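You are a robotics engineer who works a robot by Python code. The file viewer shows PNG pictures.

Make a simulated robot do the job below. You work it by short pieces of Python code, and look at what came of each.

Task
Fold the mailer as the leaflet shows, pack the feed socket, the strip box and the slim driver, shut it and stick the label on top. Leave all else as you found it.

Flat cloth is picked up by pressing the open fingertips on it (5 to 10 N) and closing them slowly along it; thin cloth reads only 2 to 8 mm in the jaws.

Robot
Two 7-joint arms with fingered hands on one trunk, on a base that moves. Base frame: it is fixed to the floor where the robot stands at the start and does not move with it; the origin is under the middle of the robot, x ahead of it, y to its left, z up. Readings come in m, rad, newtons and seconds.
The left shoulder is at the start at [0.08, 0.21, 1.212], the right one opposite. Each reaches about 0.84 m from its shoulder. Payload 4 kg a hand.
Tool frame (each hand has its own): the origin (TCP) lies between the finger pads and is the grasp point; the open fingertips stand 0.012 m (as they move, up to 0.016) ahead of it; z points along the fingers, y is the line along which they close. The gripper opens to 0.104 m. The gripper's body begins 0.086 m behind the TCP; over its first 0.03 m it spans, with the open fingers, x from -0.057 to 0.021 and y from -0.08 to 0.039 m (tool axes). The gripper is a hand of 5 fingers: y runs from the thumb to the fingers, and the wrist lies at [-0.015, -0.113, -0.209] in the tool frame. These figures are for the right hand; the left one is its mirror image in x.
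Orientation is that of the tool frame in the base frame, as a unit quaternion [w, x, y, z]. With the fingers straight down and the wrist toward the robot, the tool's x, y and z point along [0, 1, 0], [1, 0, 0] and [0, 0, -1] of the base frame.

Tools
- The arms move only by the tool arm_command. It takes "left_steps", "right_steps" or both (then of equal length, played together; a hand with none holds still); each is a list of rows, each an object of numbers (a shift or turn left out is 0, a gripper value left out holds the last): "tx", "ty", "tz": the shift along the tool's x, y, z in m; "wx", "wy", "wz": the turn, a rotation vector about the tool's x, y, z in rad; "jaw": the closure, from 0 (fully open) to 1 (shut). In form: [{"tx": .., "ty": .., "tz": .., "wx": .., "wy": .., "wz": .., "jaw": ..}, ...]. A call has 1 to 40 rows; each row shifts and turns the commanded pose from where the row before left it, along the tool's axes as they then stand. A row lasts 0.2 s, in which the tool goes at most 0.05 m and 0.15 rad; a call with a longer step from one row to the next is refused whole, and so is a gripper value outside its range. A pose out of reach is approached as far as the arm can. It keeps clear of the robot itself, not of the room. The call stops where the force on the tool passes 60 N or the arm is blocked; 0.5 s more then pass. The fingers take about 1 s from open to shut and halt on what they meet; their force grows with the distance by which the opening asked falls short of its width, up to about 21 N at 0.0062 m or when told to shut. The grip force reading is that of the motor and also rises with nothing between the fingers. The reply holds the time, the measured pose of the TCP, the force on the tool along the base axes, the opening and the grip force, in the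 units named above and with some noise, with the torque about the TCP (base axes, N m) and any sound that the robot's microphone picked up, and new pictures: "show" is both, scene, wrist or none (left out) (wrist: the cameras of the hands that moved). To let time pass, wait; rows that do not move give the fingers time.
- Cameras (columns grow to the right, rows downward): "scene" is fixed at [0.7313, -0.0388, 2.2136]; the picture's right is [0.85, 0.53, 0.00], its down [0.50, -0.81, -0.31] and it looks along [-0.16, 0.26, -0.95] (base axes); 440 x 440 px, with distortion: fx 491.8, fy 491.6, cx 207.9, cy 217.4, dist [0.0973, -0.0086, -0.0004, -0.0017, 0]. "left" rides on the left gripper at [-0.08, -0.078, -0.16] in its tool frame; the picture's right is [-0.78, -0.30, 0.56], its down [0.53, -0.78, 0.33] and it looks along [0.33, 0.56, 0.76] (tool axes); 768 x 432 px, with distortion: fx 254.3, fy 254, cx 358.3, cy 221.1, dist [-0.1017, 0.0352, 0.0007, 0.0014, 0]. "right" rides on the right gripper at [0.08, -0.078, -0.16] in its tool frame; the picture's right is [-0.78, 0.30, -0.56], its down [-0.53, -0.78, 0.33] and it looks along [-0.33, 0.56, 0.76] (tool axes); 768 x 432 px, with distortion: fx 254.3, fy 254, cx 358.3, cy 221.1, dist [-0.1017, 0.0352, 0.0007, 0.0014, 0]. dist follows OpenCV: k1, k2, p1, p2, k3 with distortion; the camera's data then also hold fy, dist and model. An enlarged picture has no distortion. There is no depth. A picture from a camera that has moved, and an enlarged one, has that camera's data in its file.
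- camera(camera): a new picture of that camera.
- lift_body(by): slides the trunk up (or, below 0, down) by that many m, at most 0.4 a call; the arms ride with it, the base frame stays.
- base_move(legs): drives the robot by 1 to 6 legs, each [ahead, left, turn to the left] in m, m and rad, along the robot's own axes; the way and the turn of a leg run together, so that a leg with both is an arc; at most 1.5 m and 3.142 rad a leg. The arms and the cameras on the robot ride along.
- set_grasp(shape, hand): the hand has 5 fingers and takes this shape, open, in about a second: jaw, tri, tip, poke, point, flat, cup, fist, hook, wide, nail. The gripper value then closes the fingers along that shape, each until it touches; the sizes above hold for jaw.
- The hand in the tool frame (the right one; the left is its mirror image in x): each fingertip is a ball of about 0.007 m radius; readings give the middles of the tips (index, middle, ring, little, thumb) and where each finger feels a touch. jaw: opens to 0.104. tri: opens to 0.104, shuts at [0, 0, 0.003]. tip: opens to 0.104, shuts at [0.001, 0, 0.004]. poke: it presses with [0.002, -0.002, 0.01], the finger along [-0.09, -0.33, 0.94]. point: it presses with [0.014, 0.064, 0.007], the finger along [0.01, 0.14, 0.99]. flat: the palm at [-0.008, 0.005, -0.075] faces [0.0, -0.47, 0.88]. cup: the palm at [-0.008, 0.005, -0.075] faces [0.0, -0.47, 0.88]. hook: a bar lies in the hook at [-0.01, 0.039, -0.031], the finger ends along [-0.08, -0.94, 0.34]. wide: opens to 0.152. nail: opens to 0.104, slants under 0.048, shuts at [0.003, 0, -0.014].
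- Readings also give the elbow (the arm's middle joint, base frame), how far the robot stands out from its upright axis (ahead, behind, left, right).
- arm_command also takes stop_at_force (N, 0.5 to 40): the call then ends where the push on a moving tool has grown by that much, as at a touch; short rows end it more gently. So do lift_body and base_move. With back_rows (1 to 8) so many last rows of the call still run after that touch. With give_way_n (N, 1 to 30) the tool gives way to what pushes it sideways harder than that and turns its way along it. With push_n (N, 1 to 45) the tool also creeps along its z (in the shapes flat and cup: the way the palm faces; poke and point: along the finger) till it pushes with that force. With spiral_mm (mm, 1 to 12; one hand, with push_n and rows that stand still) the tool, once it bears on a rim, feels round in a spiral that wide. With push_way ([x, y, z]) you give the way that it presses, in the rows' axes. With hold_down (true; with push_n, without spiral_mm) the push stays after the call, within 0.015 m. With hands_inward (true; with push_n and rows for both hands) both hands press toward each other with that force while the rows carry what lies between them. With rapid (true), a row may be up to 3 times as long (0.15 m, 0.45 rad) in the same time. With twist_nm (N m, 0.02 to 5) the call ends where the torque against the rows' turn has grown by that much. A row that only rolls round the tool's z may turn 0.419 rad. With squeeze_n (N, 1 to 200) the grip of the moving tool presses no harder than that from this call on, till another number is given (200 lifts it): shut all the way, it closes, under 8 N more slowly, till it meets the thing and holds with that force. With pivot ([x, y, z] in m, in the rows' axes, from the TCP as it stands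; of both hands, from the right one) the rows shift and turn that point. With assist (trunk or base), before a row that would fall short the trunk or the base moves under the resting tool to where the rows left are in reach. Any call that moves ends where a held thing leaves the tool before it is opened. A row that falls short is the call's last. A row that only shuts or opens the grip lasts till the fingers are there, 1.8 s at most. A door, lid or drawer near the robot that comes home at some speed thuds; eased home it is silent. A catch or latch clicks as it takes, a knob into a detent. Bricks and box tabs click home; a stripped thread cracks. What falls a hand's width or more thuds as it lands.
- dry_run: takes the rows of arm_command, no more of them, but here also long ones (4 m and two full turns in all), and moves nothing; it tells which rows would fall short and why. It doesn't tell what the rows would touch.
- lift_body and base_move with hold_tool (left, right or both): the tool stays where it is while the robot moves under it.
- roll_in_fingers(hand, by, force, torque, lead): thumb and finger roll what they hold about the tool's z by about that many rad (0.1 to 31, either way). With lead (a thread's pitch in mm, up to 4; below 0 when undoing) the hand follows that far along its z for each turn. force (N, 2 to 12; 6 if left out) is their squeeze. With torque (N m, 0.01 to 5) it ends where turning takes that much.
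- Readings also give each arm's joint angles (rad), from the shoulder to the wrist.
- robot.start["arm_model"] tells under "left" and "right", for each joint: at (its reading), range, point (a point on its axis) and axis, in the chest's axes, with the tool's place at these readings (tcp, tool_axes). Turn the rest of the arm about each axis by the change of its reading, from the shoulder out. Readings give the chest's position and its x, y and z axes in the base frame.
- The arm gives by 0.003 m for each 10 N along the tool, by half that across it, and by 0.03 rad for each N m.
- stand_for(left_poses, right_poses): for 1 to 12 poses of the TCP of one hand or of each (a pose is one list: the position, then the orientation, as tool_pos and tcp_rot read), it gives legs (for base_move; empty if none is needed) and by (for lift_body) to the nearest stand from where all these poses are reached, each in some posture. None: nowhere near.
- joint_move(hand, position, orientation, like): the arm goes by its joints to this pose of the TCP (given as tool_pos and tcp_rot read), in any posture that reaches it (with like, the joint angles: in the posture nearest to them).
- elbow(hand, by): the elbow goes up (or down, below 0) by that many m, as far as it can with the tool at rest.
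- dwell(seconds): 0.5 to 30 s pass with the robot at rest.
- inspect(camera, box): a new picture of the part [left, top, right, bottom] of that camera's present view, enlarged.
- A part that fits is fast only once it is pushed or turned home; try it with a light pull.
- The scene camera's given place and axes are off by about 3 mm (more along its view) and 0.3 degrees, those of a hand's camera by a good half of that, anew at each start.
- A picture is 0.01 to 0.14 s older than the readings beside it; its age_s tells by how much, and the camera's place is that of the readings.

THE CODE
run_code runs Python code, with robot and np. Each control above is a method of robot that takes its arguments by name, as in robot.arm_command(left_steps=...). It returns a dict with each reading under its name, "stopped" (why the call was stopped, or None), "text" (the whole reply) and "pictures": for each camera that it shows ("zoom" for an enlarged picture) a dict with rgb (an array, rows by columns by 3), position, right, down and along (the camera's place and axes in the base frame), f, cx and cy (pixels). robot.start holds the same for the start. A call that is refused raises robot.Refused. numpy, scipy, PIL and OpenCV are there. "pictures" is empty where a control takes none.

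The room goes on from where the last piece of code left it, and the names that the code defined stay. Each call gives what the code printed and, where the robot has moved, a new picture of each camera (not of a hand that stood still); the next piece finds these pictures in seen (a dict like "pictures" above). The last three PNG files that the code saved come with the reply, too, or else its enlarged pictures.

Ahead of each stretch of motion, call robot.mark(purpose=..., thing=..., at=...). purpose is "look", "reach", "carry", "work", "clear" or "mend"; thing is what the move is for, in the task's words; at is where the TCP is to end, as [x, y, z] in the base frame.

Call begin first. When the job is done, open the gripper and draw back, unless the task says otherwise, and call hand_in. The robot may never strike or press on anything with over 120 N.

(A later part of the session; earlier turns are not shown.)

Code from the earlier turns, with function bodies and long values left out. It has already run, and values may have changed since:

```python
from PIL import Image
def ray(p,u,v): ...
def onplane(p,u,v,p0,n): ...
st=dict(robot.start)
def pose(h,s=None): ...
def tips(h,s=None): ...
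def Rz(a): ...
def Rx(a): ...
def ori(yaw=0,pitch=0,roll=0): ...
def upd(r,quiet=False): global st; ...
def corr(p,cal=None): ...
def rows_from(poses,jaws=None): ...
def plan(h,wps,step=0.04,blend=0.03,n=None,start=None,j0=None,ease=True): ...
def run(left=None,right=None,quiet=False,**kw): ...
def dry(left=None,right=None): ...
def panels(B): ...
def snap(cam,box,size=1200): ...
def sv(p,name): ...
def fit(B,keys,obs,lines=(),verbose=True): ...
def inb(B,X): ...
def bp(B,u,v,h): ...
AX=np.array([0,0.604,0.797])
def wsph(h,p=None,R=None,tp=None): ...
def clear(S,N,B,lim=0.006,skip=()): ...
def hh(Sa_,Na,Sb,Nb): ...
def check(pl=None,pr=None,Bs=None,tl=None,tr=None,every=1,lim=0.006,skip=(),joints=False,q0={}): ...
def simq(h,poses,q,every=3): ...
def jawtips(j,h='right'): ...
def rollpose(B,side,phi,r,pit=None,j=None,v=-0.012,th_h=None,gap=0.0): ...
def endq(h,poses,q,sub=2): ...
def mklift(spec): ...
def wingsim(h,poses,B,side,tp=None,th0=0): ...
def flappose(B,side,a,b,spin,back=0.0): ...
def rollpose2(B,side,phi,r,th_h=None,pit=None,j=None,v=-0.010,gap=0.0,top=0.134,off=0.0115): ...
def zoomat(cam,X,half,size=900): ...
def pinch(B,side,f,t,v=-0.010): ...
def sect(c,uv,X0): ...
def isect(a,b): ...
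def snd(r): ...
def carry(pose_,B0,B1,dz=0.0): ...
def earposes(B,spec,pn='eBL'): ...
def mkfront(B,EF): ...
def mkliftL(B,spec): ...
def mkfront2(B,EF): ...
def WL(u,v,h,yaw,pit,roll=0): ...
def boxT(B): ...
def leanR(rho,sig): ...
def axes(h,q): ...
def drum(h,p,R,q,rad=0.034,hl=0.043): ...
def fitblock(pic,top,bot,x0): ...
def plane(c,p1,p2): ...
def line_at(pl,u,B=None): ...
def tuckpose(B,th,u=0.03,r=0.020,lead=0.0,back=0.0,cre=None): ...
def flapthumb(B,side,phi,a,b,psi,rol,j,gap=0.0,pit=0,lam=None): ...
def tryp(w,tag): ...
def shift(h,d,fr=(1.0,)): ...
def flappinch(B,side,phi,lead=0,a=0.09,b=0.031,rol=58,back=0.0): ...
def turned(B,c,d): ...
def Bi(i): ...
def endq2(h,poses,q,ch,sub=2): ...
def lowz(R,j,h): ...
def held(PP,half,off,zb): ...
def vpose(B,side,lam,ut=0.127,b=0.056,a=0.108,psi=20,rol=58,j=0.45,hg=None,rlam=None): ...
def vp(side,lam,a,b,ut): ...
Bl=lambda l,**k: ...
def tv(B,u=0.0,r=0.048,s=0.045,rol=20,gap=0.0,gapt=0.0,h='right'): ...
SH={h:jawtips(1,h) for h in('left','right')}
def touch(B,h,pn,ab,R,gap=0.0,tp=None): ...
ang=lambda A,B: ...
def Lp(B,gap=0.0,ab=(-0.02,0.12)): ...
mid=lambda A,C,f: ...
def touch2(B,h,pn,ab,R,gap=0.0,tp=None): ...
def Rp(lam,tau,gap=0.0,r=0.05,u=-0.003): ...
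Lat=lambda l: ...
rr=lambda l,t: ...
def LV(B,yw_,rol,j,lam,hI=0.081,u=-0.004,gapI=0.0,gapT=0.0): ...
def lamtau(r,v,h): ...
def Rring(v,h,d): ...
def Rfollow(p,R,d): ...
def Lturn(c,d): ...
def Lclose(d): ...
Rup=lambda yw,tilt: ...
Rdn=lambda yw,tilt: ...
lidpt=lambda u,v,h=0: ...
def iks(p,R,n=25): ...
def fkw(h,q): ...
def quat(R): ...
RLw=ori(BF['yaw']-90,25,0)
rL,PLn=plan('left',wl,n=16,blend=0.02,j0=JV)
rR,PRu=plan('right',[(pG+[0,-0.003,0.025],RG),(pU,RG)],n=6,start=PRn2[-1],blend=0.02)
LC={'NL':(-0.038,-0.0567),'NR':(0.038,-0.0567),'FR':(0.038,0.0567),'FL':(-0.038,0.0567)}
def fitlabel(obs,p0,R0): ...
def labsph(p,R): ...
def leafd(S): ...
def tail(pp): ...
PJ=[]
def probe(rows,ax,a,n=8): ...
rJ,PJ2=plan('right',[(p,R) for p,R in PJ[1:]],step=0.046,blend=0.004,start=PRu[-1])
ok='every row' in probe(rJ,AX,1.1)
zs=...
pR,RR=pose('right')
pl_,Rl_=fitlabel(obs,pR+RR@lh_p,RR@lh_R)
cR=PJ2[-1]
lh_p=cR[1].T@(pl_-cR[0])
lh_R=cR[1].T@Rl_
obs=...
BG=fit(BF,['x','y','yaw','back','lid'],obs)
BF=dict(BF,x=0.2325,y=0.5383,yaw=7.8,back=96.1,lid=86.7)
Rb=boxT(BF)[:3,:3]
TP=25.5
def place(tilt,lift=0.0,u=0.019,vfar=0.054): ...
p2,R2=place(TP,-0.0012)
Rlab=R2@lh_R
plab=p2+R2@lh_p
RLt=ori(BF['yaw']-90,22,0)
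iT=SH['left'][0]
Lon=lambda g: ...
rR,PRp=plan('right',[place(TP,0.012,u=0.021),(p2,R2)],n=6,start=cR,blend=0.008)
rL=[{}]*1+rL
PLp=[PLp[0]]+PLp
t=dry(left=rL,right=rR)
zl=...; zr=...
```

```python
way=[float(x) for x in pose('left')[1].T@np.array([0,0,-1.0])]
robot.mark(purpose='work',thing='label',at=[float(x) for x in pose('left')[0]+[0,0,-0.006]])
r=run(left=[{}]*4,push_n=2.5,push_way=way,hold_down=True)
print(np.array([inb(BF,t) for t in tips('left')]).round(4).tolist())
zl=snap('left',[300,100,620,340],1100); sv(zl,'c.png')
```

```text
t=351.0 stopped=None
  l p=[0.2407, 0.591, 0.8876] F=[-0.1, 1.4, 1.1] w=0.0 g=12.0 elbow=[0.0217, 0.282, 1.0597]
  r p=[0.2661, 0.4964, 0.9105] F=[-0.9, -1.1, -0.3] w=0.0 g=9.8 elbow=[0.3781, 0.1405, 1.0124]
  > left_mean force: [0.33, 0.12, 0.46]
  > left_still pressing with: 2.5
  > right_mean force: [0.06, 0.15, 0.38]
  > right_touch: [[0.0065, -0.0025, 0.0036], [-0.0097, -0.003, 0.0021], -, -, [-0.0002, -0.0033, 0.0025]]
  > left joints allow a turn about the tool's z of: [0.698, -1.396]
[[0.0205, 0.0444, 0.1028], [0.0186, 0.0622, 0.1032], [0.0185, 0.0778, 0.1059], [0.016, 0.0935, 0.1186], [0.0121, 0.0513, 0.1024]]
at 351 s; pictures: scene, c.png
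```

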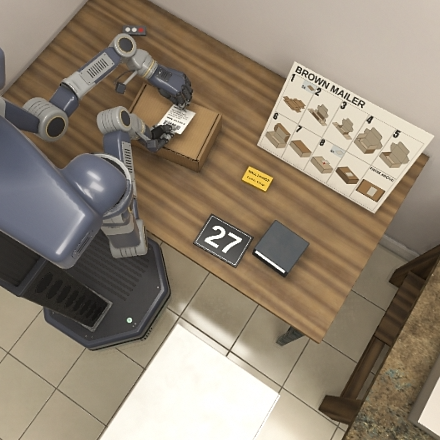

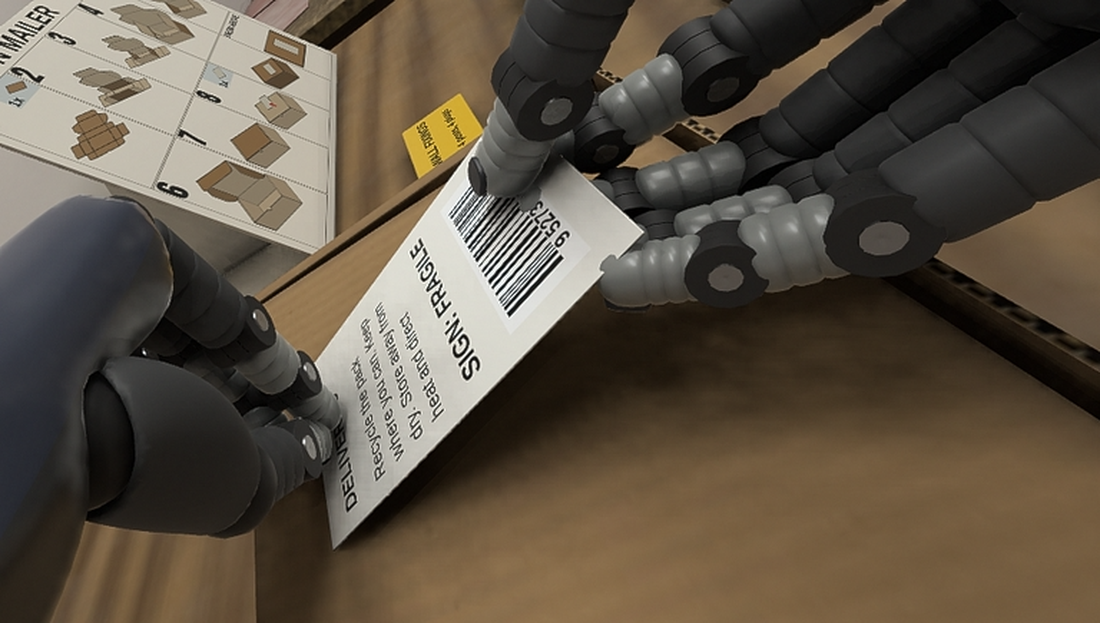

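```python
ty=R2[:,1]
wr=[(p2-ty*0.002,R2),(p2-ty*0.0045,R2)]
PRo=[(p2,R2)]+wr
back=lambda b,h,u=0:(wr[-1][0]+Rb@np.array([u,-b,h]),R2)
PRo+=[back(0.006,0.0),back(0.018,0.0),back(0.032,0.001),back(0.046,0.005,0.003),back(0.056,0.014,0.01),back(0.06,0.022,0.016)]
rR=rows_from(PRo,None); rR[0]['jaw']=0.92; rR[1]['jaw']=0.85
qq=check(pr=PRo,Bs=BF,tr=jawtips(0.85),lim=0.012,joints=True,skip=('fL','fR','tuck'))
t=dry(right=rR)
if 'every row' in t:
    robot.mark(purpose='clear',thing='label',at=[float(x) for x in PRo[-1][0]])
    r=run(right=rR[:2]+[{}],quiet=False)
    zl=snap('left',[300,100,620,340],1100); sv(zl,'c.png')
```

```text
0 idx-thumbtip 60  | L: back/ringtip(in)12 lid/idxtip(out)7 lid/midtip(out)7 lid/ringtip(out)9 lid/thumbtip(out)7   | R: front/idx(in)7 front/mid(in)0 front/ring(in)2 front/lit(in)10 lid/idx(out)11 lid/idxtip(out)11 lid/mid(out)0 lid/midtip(out)4 lid/ring(out)1 lid/ringtip(out)3 lid/lit(out)10 lid/littip(out)10  [-0.56  0.08 -0.1   1.71  2.68  1.55  0.74]
1 idx-thumbtip 59  | R: front/idx(in)9 front/mid(in)2 front/ring(in)4 lid/mid(out)2 lid/midtip(out)6 lid/ring(out)3 lid/ringtip(out)5  [-0.56  0.08 -0.1   1.71  2.68  1.55  0.74]
2 idx-thumbtip 57  | R: front/idx(in)12 front/mid(in)4 front/ring(in)6 lid/mid(out)4 lid/midtip(out)8 lid/ring(out)5 lid/ringtip(out)7  [-0.56  0.09 -0.1   1.71  2.68  1.56  0.73]
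3 idx-thumbtip 63  | R: front/idx(in)11 front/mid(in)1 front/ring(in)3 lid/mid(out)5 lid/midtip(out)8 lid/ring(out)5 lid/ringtip(out)7  [-0.57  0.07 -0.11  1.73  2.67  1.57  0.74]
4 forearm-wrist 69  | R: front/idx(in)12 front/mid(out)1 front/ring(out)2 front/lit(in)12 lid/mid(out)7 lid/midtip(out)9 lid/ring(out)7 lid/ringtip(out)8  [-0.58  0.03 -0.12  1.76  2.67  1.57  0.76]
5 forearm-wrist 72  | R: front/mid(out)5 front/midtip(in)7 front/ring(out)4 front/ringtip(in)6 lid/mid(out)10 lid/midtip(out)10 lid/ring(out)10 lid/ringtip(out)10  [-0.59 -0.01 -0.13  1.8   2.66  1.58  0.78]
6 elbow-wrist 76  | R: front/mid(out)11 front/midtip(out)11 front/ring(out)10 front/ringtip(out)10  [-0.6  -0.05 -0.14  1.85  2.65  1.6   0.78]
7 elbow-wrist 85  | R:   [-0.59 -0.08 -0.13  1.91  2.64  1.62  0.77]
8 elbow-wrist 93  | R:   [-0.59 -0.09 -0.13  1.95  2.64  1.64  0.74]
every row is in reach
t=352.0 stopped=None
  l p=[0.2403, 0.5897, 0.8856] F=[0.1, 0.8, 2.4] w=0.0 g=11.8 elbow=[0.0217, 0.282, 1.0597]
  r p=[0.2643, 0.5006, 0.9143] F=[0.1, -0.2, 0.1] w=0.0126 g=0.2 elbow=[0.3758, 0.1382, 1.0096]
  > left_still pressing with: 2.5
  > right joints allow a turn about the tool's z of: [0.349, -6.283]
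at 352 s; pictures: scene, right, c.png
```

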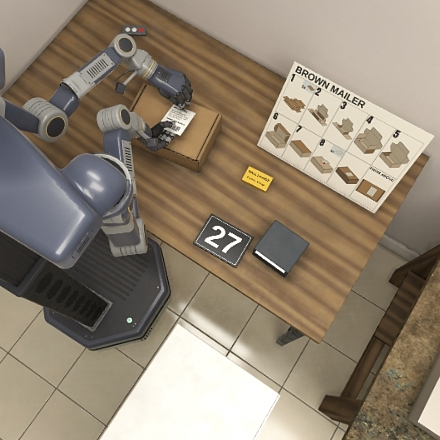

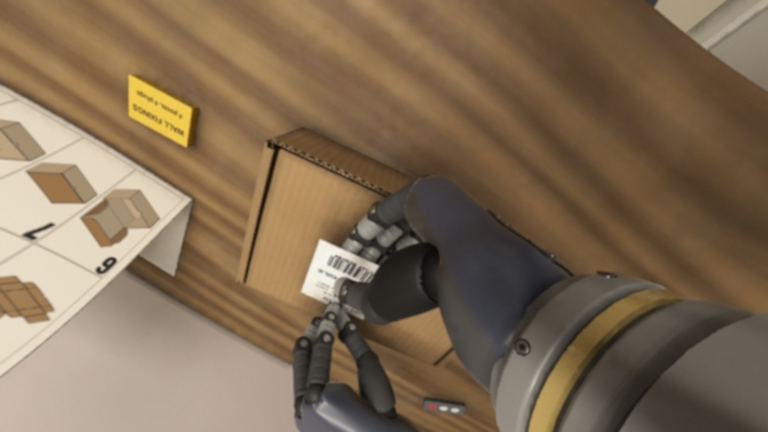

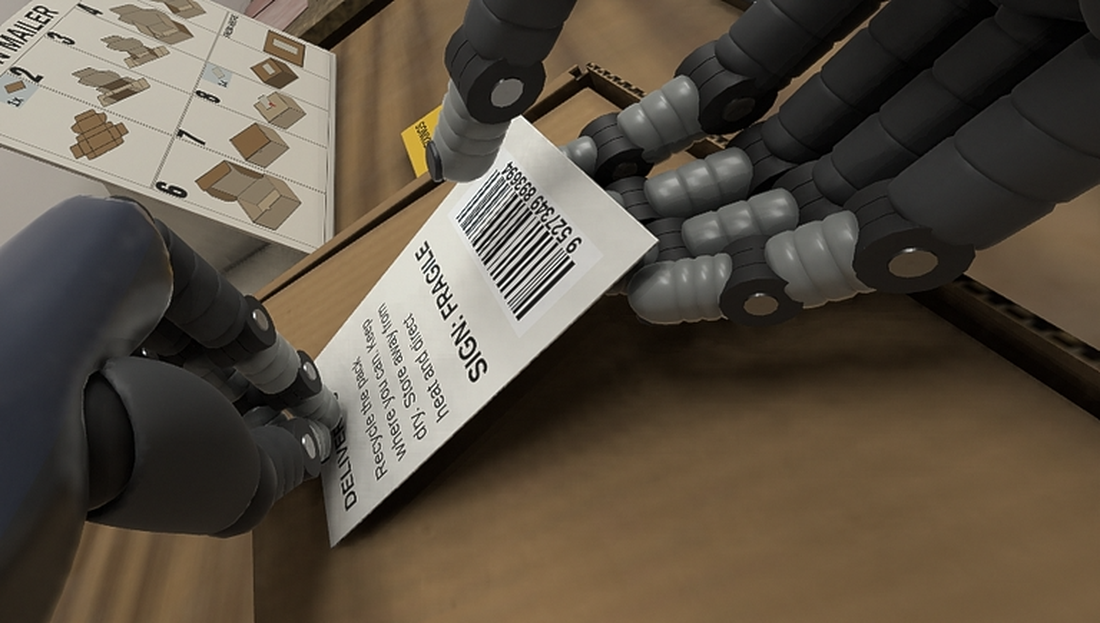

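```python
PRo=[wr[-1],back(0.006,0.001),back(0.018,0.002),back(0.032,0.002),back(0.046,0.005,0.003),back(0.056,0.014,0.01),back(0.06,0.022,0.016)]
r=run(right=rows_from(PRo,None))
zl=snap('left',[300,100,660,400],1100); sv(zl,'c.png')
zs=zoomat('scene',bp(BF,0,0,0.1),55,900); sv(zs,'a.png')
print(np.array([inb(BF,t) for t in tips('left')]).round(4).tolist())
```

```text
t=353.7 stopped=None
  l p=[0.2416, 0.5903, 0.8839] F=[0.9, -0.2, 0.1] w=0.0 g=11.5 elbow=[0.0217, 0.282, 1.0597]
  r p=[0.2899, 0.4427, 0.9371] F=[-0.3, -0.2, 0.2] w=0.0145 g=0.1 elbow=[0.4055, 0.0986, 1.0159]
  > left_still pressing with: 2.5
  > right joints allow a turn about the tool's z of: [0.349, -4.363]
[[0.0213, 0.0436, 0.0991], [0.0194, 0.0614, 0.0995], [0.0193, 0.077, 0.1022], [0.0168, 0.0927, 0.1148], [0.0142, 0.0518, 0.0984]]
at 354 s; pictures: scene, right, c.png, a.png
```

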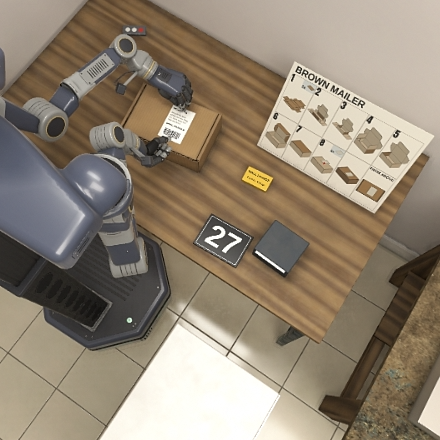

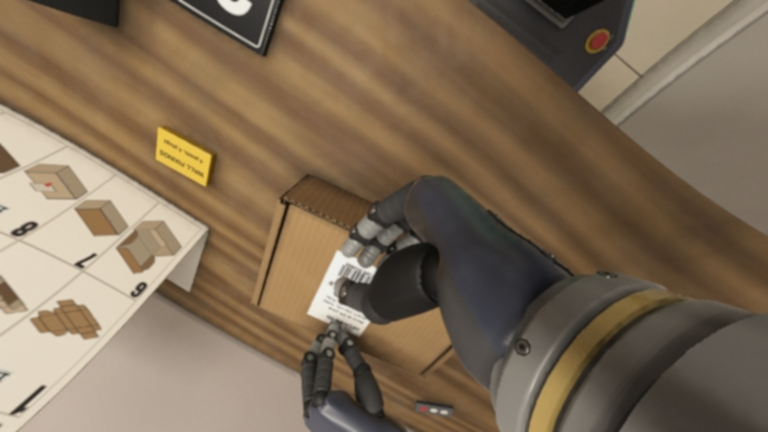

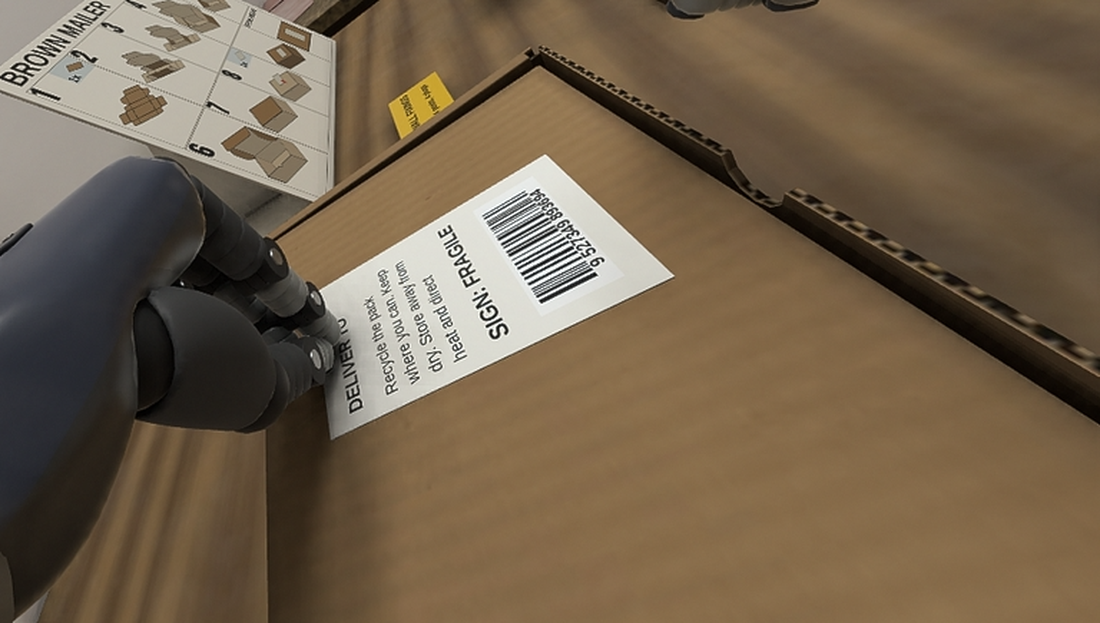

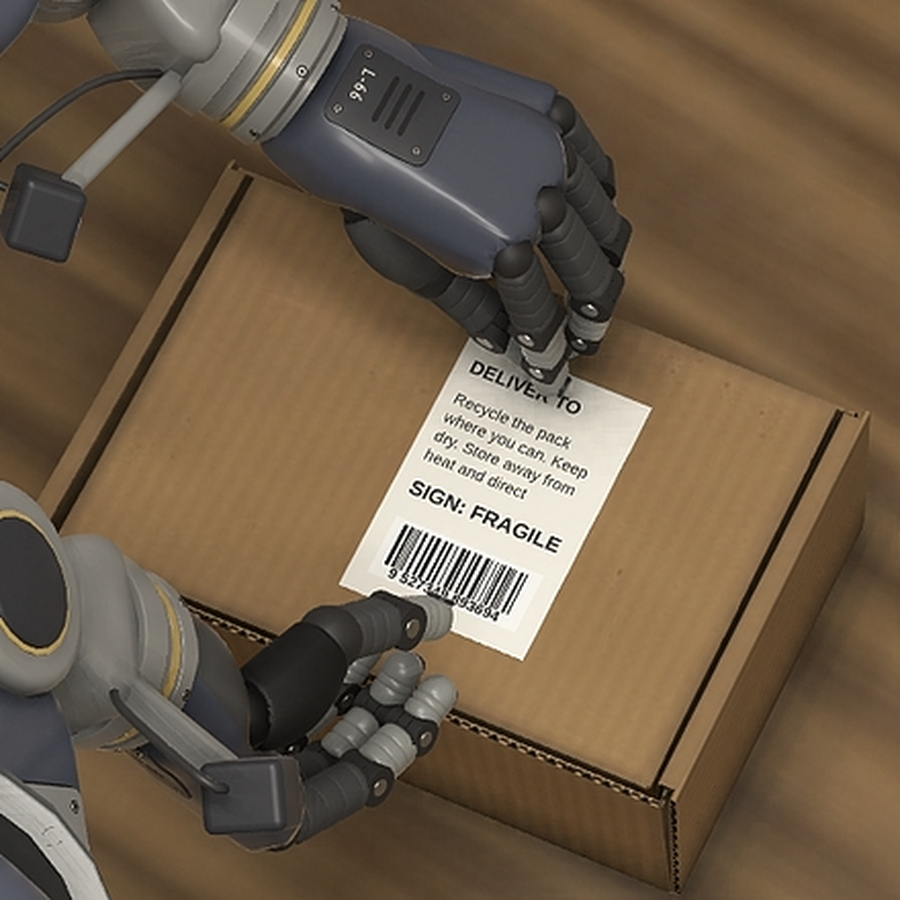

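```python
robot.mark(purpose='work',thing='label',at=[float(x) for x in pose('left')[0]])
r=run(left=[{}]*5,push_n=8,push_way=way)
print(np.array([inb(BF,t) for t in tips('left')]).round(4).tolist())
def hop(dv,dh):
    Rt=pose('left')[1]; pts=[(0,-0.002,0.006),(0,dv*0.3,0.009),(0,dv*0.75,0.008),(0,dv*0.97,0.004+dh),(0,dv,0.0015+dh)]
    out=[];last=np.zeros(3)
    for x in pts:
        d=Rt.T@(Rb@(np.array(x)-last)); last=np.array(x); out.append(dict(tx=float(d[0]),ty=float(d[1]),tz=float(d[2])))
    return out
robot.mark(purpose='work',thing='label',at=[float(x) for x in pose('left')[0]+Rb@np.array([0,-0.05,-0.002])])
r=run(left=hop(-0.05,-0.001))
r=run(left=[{}]*6,push_n=8,push_way=way)
print(np.array([inb(BF,t) for t in tips('left')]).round(4).tolist())
zs2=zoomat('scene',bp(BF,0,0,0.1),55,900); sv(zs2,'a.png')
print(hh(*wsph('left'),*wsph('right')))
```

```text
t=354.8 stopped=None
  l p=[0.2409, 0.592, 0.8813] F=[-1.4, -0.8, 7.9] w=0.0 g=12.3 elbow=[0.0251, 0.283, 1.0624]
  r p=[0.289, 0.4412, 0.9371] F=[0.6, -0.4, -0.4] w=0.0145 g=0.1 elbow=[0.4055, 0.0986, 1.0159]
  > left_mean force: [-1.26, -0.8, 6.06]
  > left_touch: [-, -, -, -, [-0.0015, -0.0007, 0.0059]]
  > right_mean force: [0.09, 0.25, -0.13]
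  > left joints allow a turn about the tool's z of: [0.698, -2.094]
[[0.0225, 0.0463, 0.0954], [0.0189, 0.0632, 0.0969], [0.0188, 0.0788, 0.0997], [0.0164, 0.0944, 0.1123], [0.0143, 0.0526, 0.0967]]
t=356.0 stopped=None
  l p=[0.2481, 0.5421, 0.8807] F=[-1.8, 0.9, 3.7] w=0.0 g=12.4 elbow=[0.0164, 0.2324, 1.036]
  r p=[0.2884, 0.4413, 0.9363] F=[-0.4, 0.1, 0.3] w=0.0145 g=0.1 elbow=[0.4055, 0.0986, 1.0159]
  > left joints allow a turn about the tool's z of: [1.571, -1.745]
t=357.4 stopped=None
  l p=[0.2473, 0.542, 0.8791] F=[-1.7, -0.8, 7.7] w=0.0 g=11.9 elbow=[0.0159, 0.2361, 1.0348]
  r p=[0.2879, 0.4408, 0.9364] F=[0.6, 0.7, 0.7] w=0.0145 g=0.1 elbow=[0.4055, 0.0986, 1.0159]
  > left_mean force: [-1.98, -0.4, 7.15]
  > left_touch: [-, -, -, -, [-0.0016, -0.0005, 0.0053]]
  > right_mean force: [0.03, 0.05, 0.01]
  > left joints allow a turn about the tool's z of: [1.396, -1.745]
[[0.0221, -0.0041, 0.0931], [0.0184, 0.0128, 0.0947], [0.0183, 0.0284, 0.0975], [0.0158, 0.044, 0.1102], [0.0134, 0.0031, 0.0949]]
idx-thumbtip 74
at 357 s; pictures: scene, left, a.png
```

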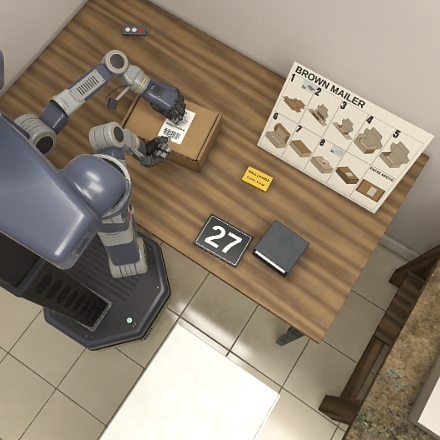

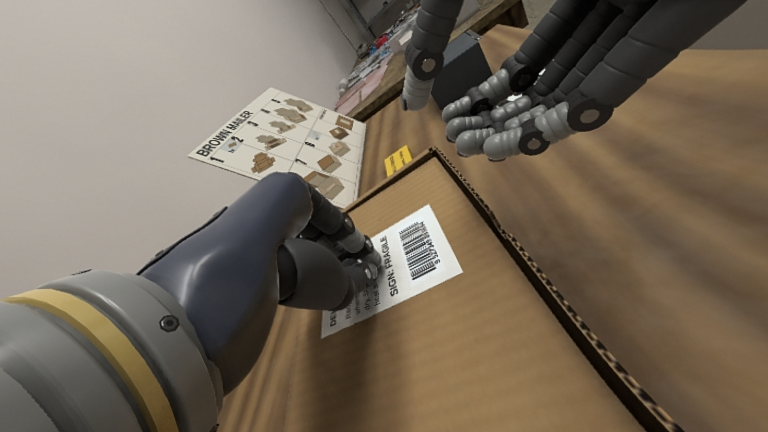

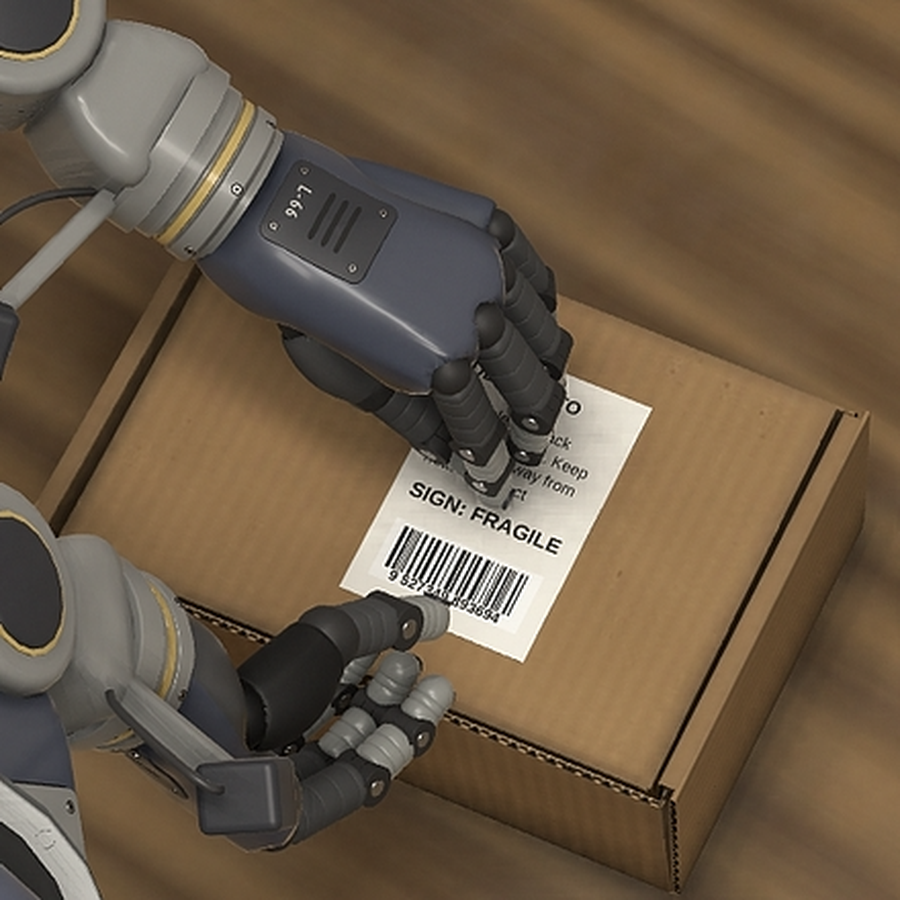

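```python
cR=PRo[-1]
pE=np.array([0.46,0.38,1.0]); RE=Rz(-8)@cR[1]
rR,PRq=plan('right',[(pE,RE,0.3)],n=8,start=cR,j0=0.85)
rL=[{}]*2+hop(-0.04,0.0)
print(check(pr=PRq,Bs=BF,tr=jawtips(0.6),lim=0.015,joints=True,every=2)['right'].round(2))
t=dry(left=rL,right=rR)
if 'every row' in t:
    robot.mark(purpose='work',thing='label',at=[float(x) for x in pose('left')[0]+Rb@np.array([0,-0.04,-0.002])])
    r=run(left=rL,right=rR)
    r=run(left=[{}]*7,push_n=11,push_way=way)
    print(np.array([inb(BF,t) for t in tips('left')]).round(4).tolist())
```

```text
0 palm-thumbtip 69  | L: lid/idx(out)11 lid/idxtip(out)0 lid/mid(out)8 lid/midtip(out)1 lid/ring(out)12 lid/ringtip(out)3 lid/littip(out)15 lid/thumb(out)14 lid/thumbtip(out)2   | R:   [-0.58 -0.09 -0.13  1.95  2.65  1.64  0.74]
2 idx-thumbtip 99  | R:   [-0.55 -0.17 -0.09  2.06  2.65  1.64  0.69]
4 idx-ringtip 144  | R:   [-0.49 -0.31  0.02  2.23  2.71  1.62  0.57]
6 idx-littip 191  | R:   [-0.41 -0.42  0.16  2.36  2.82  1.59  0.44]
8 idx-littip 215  | R:   [-0.03 -0.45  0.01  2.41  2.84  1.54  0.23]
[-0.03 -0.45  0.01  2.41  2.84  1.54  0.23]
every row is in reach
t=359.5 stopped=None
  l p=[0.2542, 0.5017, 0.8774] F=[-0.3, -0.4, 3.1] w=0.0 g=12.0 elbow=[0.0016, 0.2003, 1.0255]
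  r p=[0.4619, 0.3802, 1.0007] F=[0.1, 0.4, 0.0] w=0.0743 g=0.0 elbow=[0.3906, -0.0129, 1.0544]
  > left joints allow a turn about the tool's z of: [2.094, -4.189]
  > right joints allow a turn about the tool's z of: [0.0, -4.363]
t=361.0 stopped=None
  l p=[0.2533, 0.5017, 0.8778] F=[-2.9, -2.0, 11.1] w=0.0 g=12.3 elbow=[0.002, 0.1972, 1.0241]
  r p=[0.4609, 0.3786, 1.001] F=[-0.3, -0.3, -0.4] w=0.0748 g=0.0 elbow=[0.389, -0.0148, 1.0539]
  > left_mean force: [-2.09, -0.75, 9.02]
  > left_touch: [-, -, -, -, [-0.0019, -0.0012, 0.0062]]
  > right_mean force: [0.15, 0.23, 0.21]
  > left joints allow a turn about the tool's z of: [2.094, -4.189]
[[0.0226, -0.0449, 0.0919], [0.0189, -0.028, 0.0935], [0.0188, -0.0124, 0.0962], [0.0163, 0.0033, 0.1089], [0.0153, -0.039, 0.0943]]
at 361 s; pictures: scene, right, left
```

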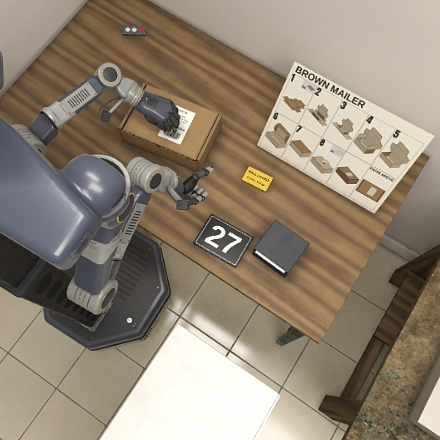

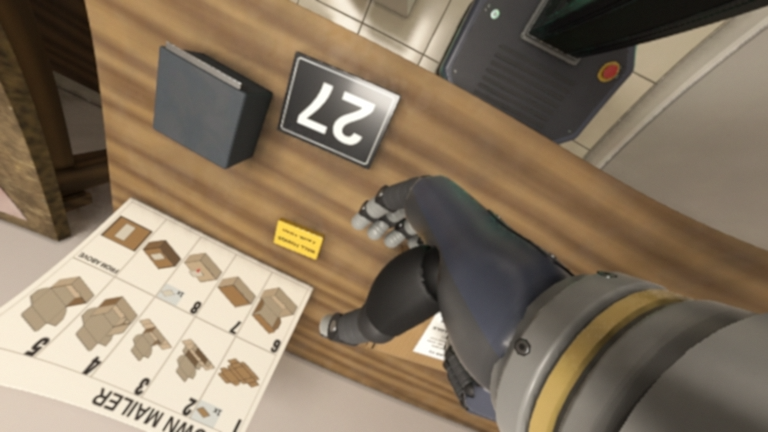

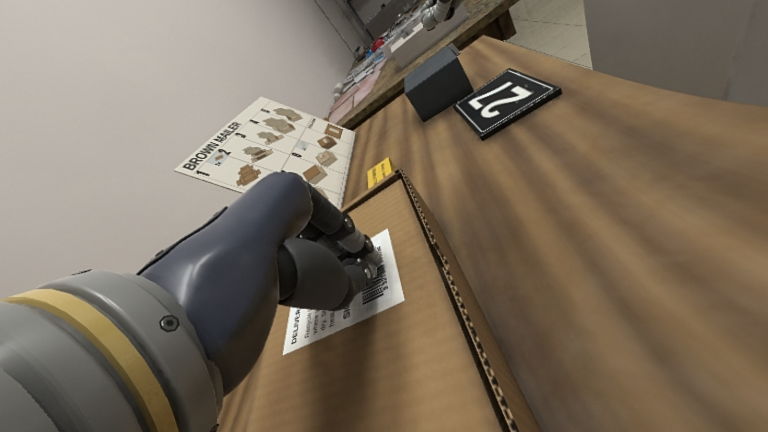

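```python
pl0,Rl0=pose('left')
pE=pl0+np.array([-0.2,-0.03,0.125]); RE=ori(BF['yaw']-65,15,0)
rL,PLq=plan('left',[(pl0+[-0.004,0,0.045],Rl0,1.0),(pE,RE,0.3)],n=9,blend=0.03,j0=1.0)
js=[1.0]+[x['jaw'] for x in rL]
qq=check(pl=PLq,Bs=BF,tl=lambda i:jawtips(js[i],'left'),lim=0.012,joints=True,every=2)
t=dry(left=rL)
if 'every row' in t:
    robot.mark(purpose='clear',thing='label',at=[float(x) for x in pE])
    r=run(left=rL)
    zs=zoomat('scene',bp(BF,0,0,0.07),58,900); sv(zs,'a.png')
    zl=zoomat('left',bp(BF,0,0,0.08),110,1200); sv(zl,'b.png')
    zf=snap('scene',[0,0,440,440],1000); sv(zf,'c.png')
```

```text
0 idx-littip 184  | L: lid/idxtip(out)3 lid/mid(out)11 lid/midtip(out)3 lid/ringtip(out)6 lid/thumb(out)12 lid/thumbtip(out)-2  [-0.55  0.33  0.34  1.2   0.91 -1.23 -1.43] | R:   
2 idx-littip 186  | L:   [-0.54  0.32  0.34  1.34  0.88 -1.31 -1.32]
4 idx-lit 224  | L:   [-0.49  0.21  0.39  1.62  0.83 -1.41 -1.16]
6 idx-lit 273  | L:   [-0.41  0.14  0.46  1.83  0.8  -1.53 -1.05]
8 cam-wrist 305  | L:   [-0.33  0.13  0.52  1.94  0.78 -1.63 -1.  ]
9 cam-wrist 309  | L:   [-0.32  0.13  0.53  1.96  0.77 -1.65 -0.99]
every row is in reach
t=363.8 stopped=None
  l p=[0.0554, 0.4728, 0.9983] F=[0.1, -0.6, 0.0] w=0.0734 g=0.1 elbow=[-0.0331, 0.1471, 1.0127]
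  r p=[0.4614, 0.3796, 1.0008] F=[1.1, 0.4, -0.3] w=0.0748 g=0.0 elbow=[0.389, -0.0148, 1.0539]
  > left joints allow a turn about the tool's z of: [3.316, -4.887]
at 364 s; pictures: scene, left, a.png, b.png, c.png
```

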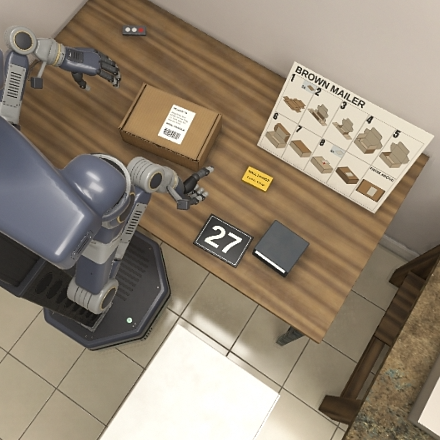

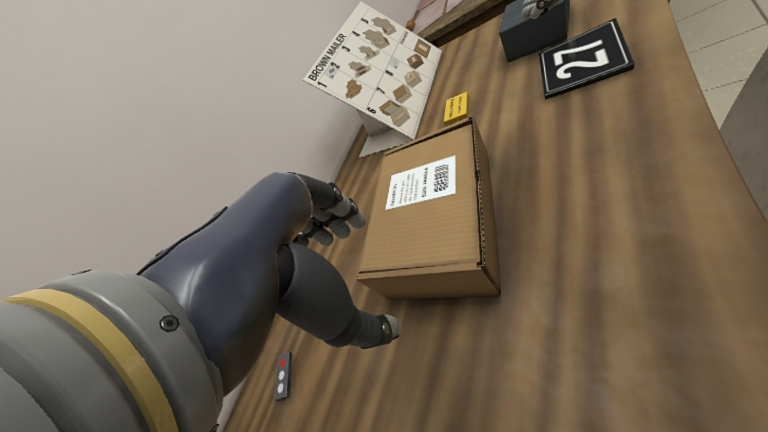

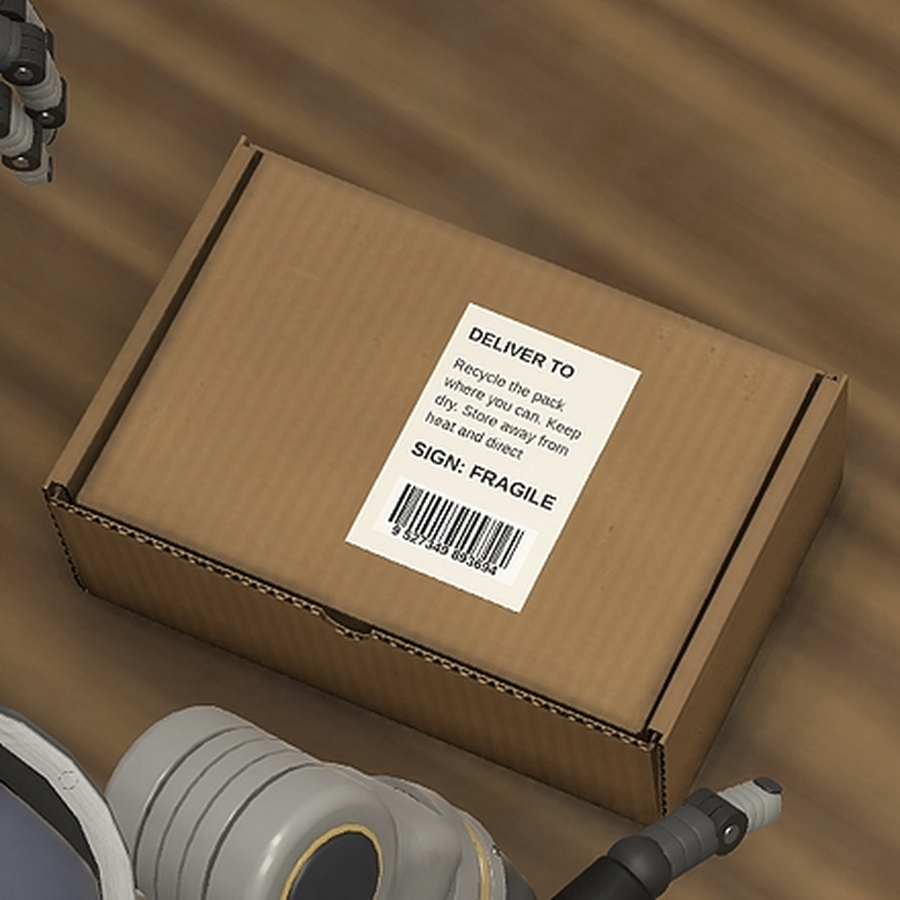

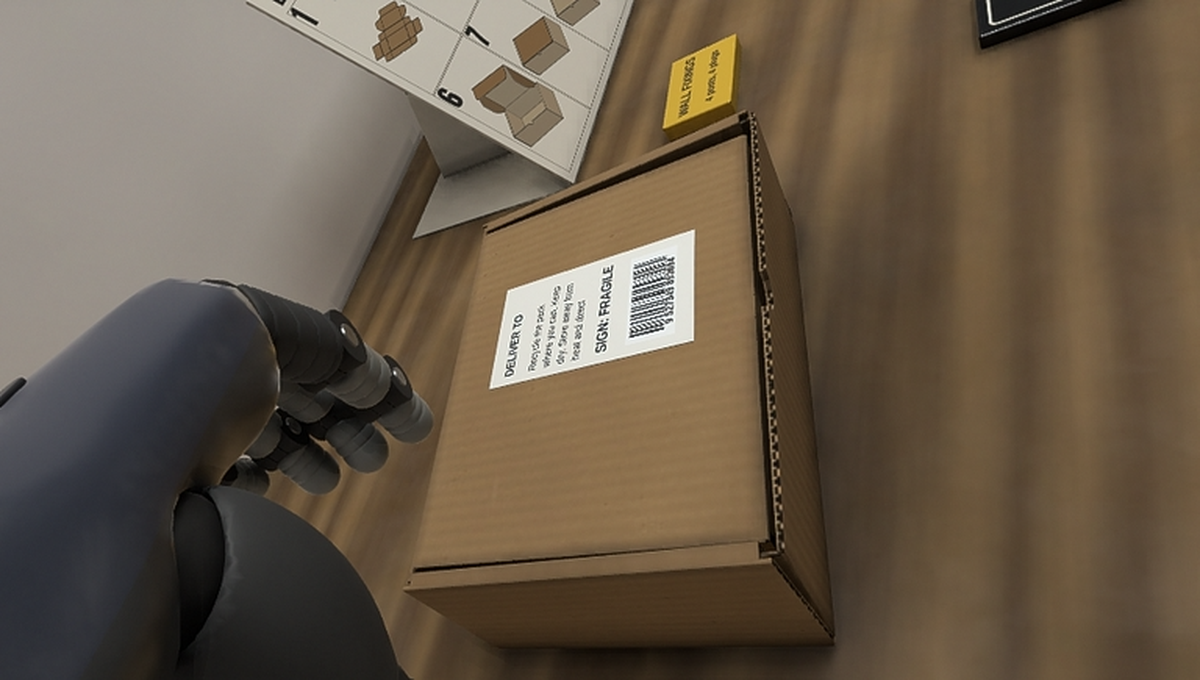

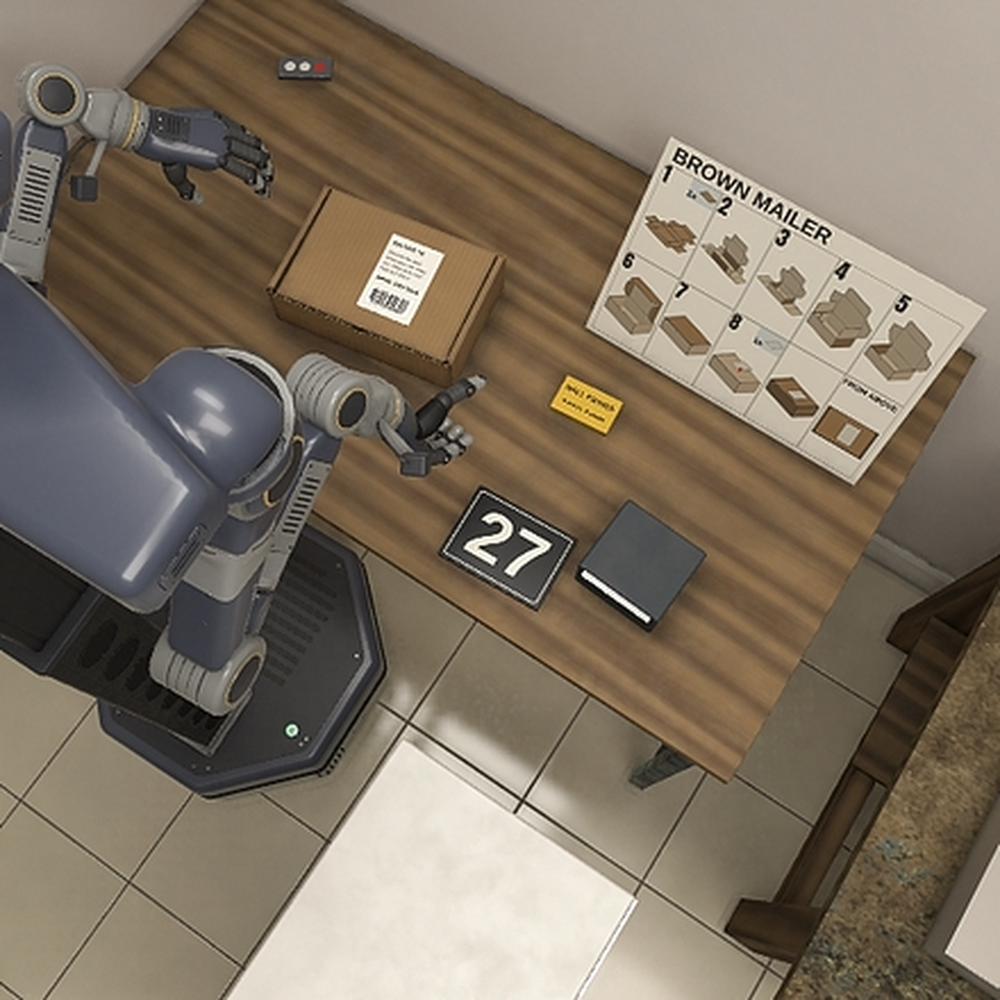

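```python
r=upd(robot.dwell(seconds=3))
zs3=zoomat('scene',bp(BF,0,0,0.07),58,900)
a=robot.start['pictures']['scene']['rgb']; b=robot.camera(camera='scene')['pictures']['scene']['rgb']
Image.fromarray(np.hstack([a,b])).resize((1760,880),Image.LANCZOS).save('a.png'); sv(zs3,'b.png')
c=corr(zs); P=[onplane(c,u,v,lidpt(0,0),-panels(BF)['lid'][0][:3,2]) if False else None for u,v in()]
n_=-panels(BF)['lid'][0][:3,2]
def hit(u,v):
    o,d=ray(c,u,v); return inb(BF,o+d*((lidpt(0,0)-o)@n_)/(d@n_))
print([hit(*x).round(3).tolist() for x in((470,303),(642,373),(520,612),(345,540))])
```

```text
t=366.8 stopped=None
  l p=[0.0554, 0.4728, 0.9983] F=[0.3, 0.0, -0.3] w=0.0734 g=0.1 elbow=[-0.0331, 0.1471, 1.0127]
  r p=[0.4614, 0.3796, 1.0007] F=[0.3, 0.0, 0.2] w=0.0748 g=0.1 elbow=[0.389, -0.0148, 1.0539]
  > left_mean force: [0.2, -0.03, 0.13]
  > right_mean force: [-0.19, -0.04, -0.11]
[[-0.017, 0.052, 0.088], [0.059, 0.051, 0.088], [0.058, -0.061, 0.083], [-0.018, -0.061, 0.083]]
at 367 s; pictures: scene, a.png, b.png
```

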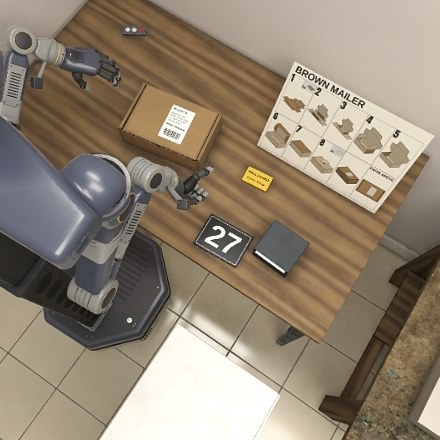

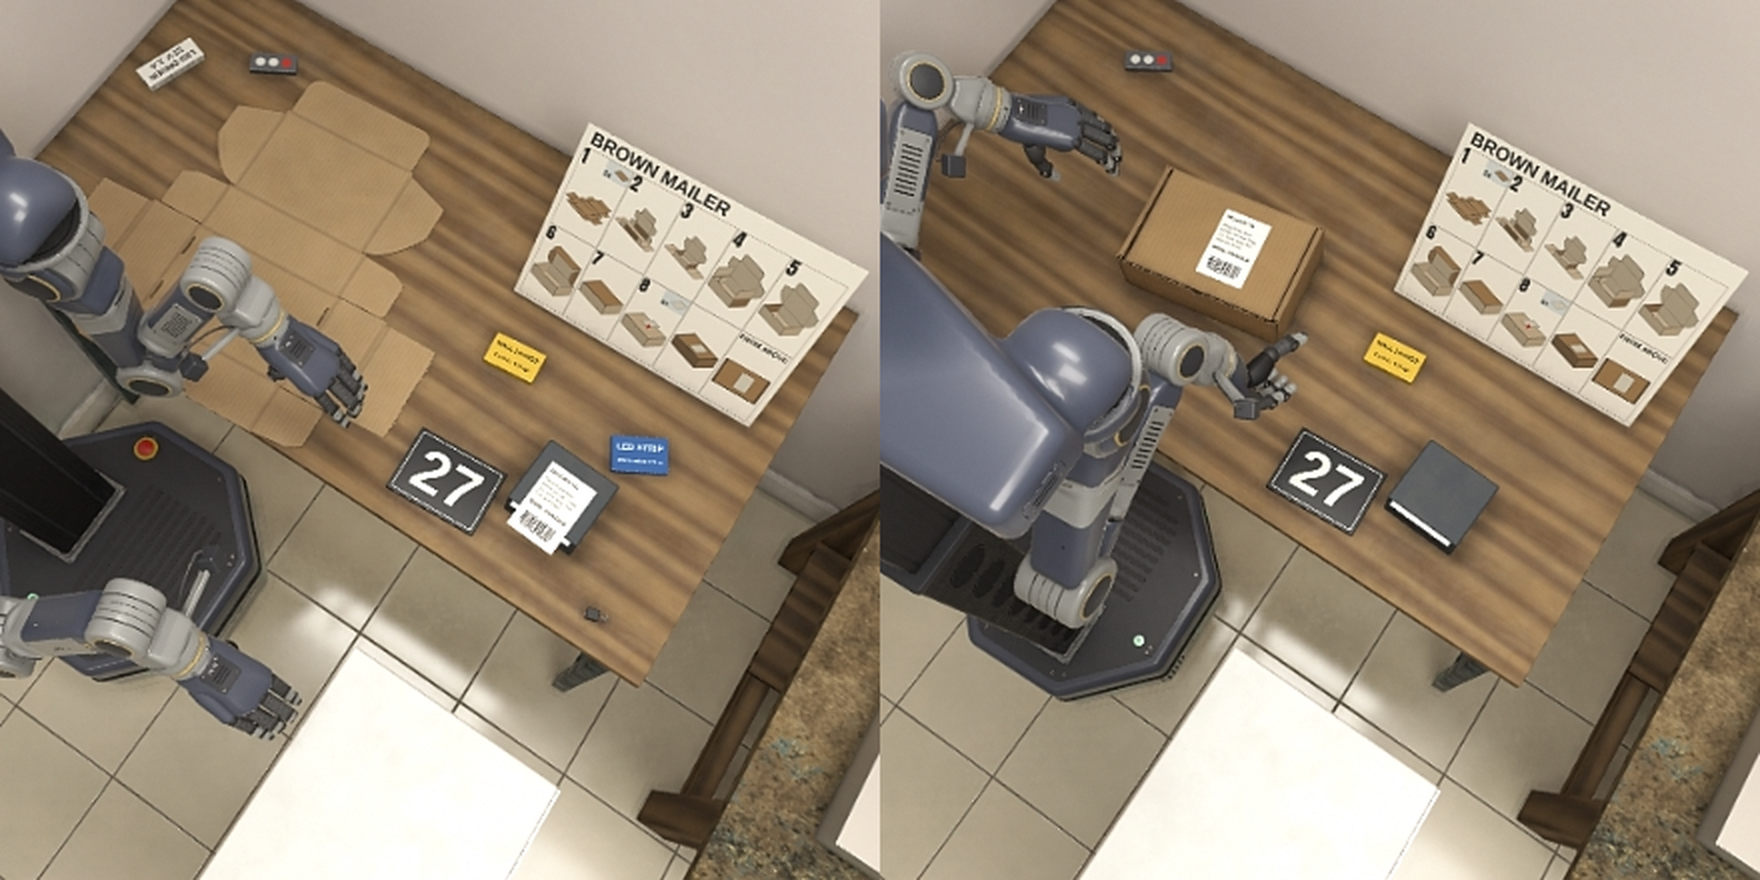

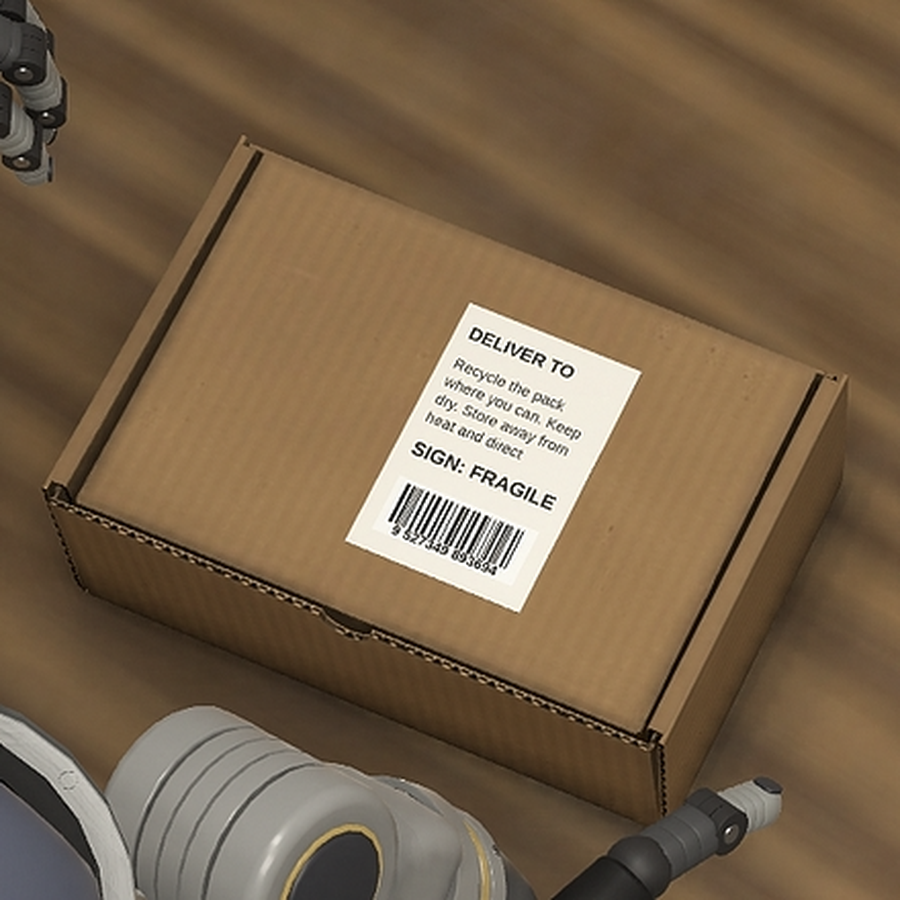

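Request:
hand_in()

```text
Handed in.
```

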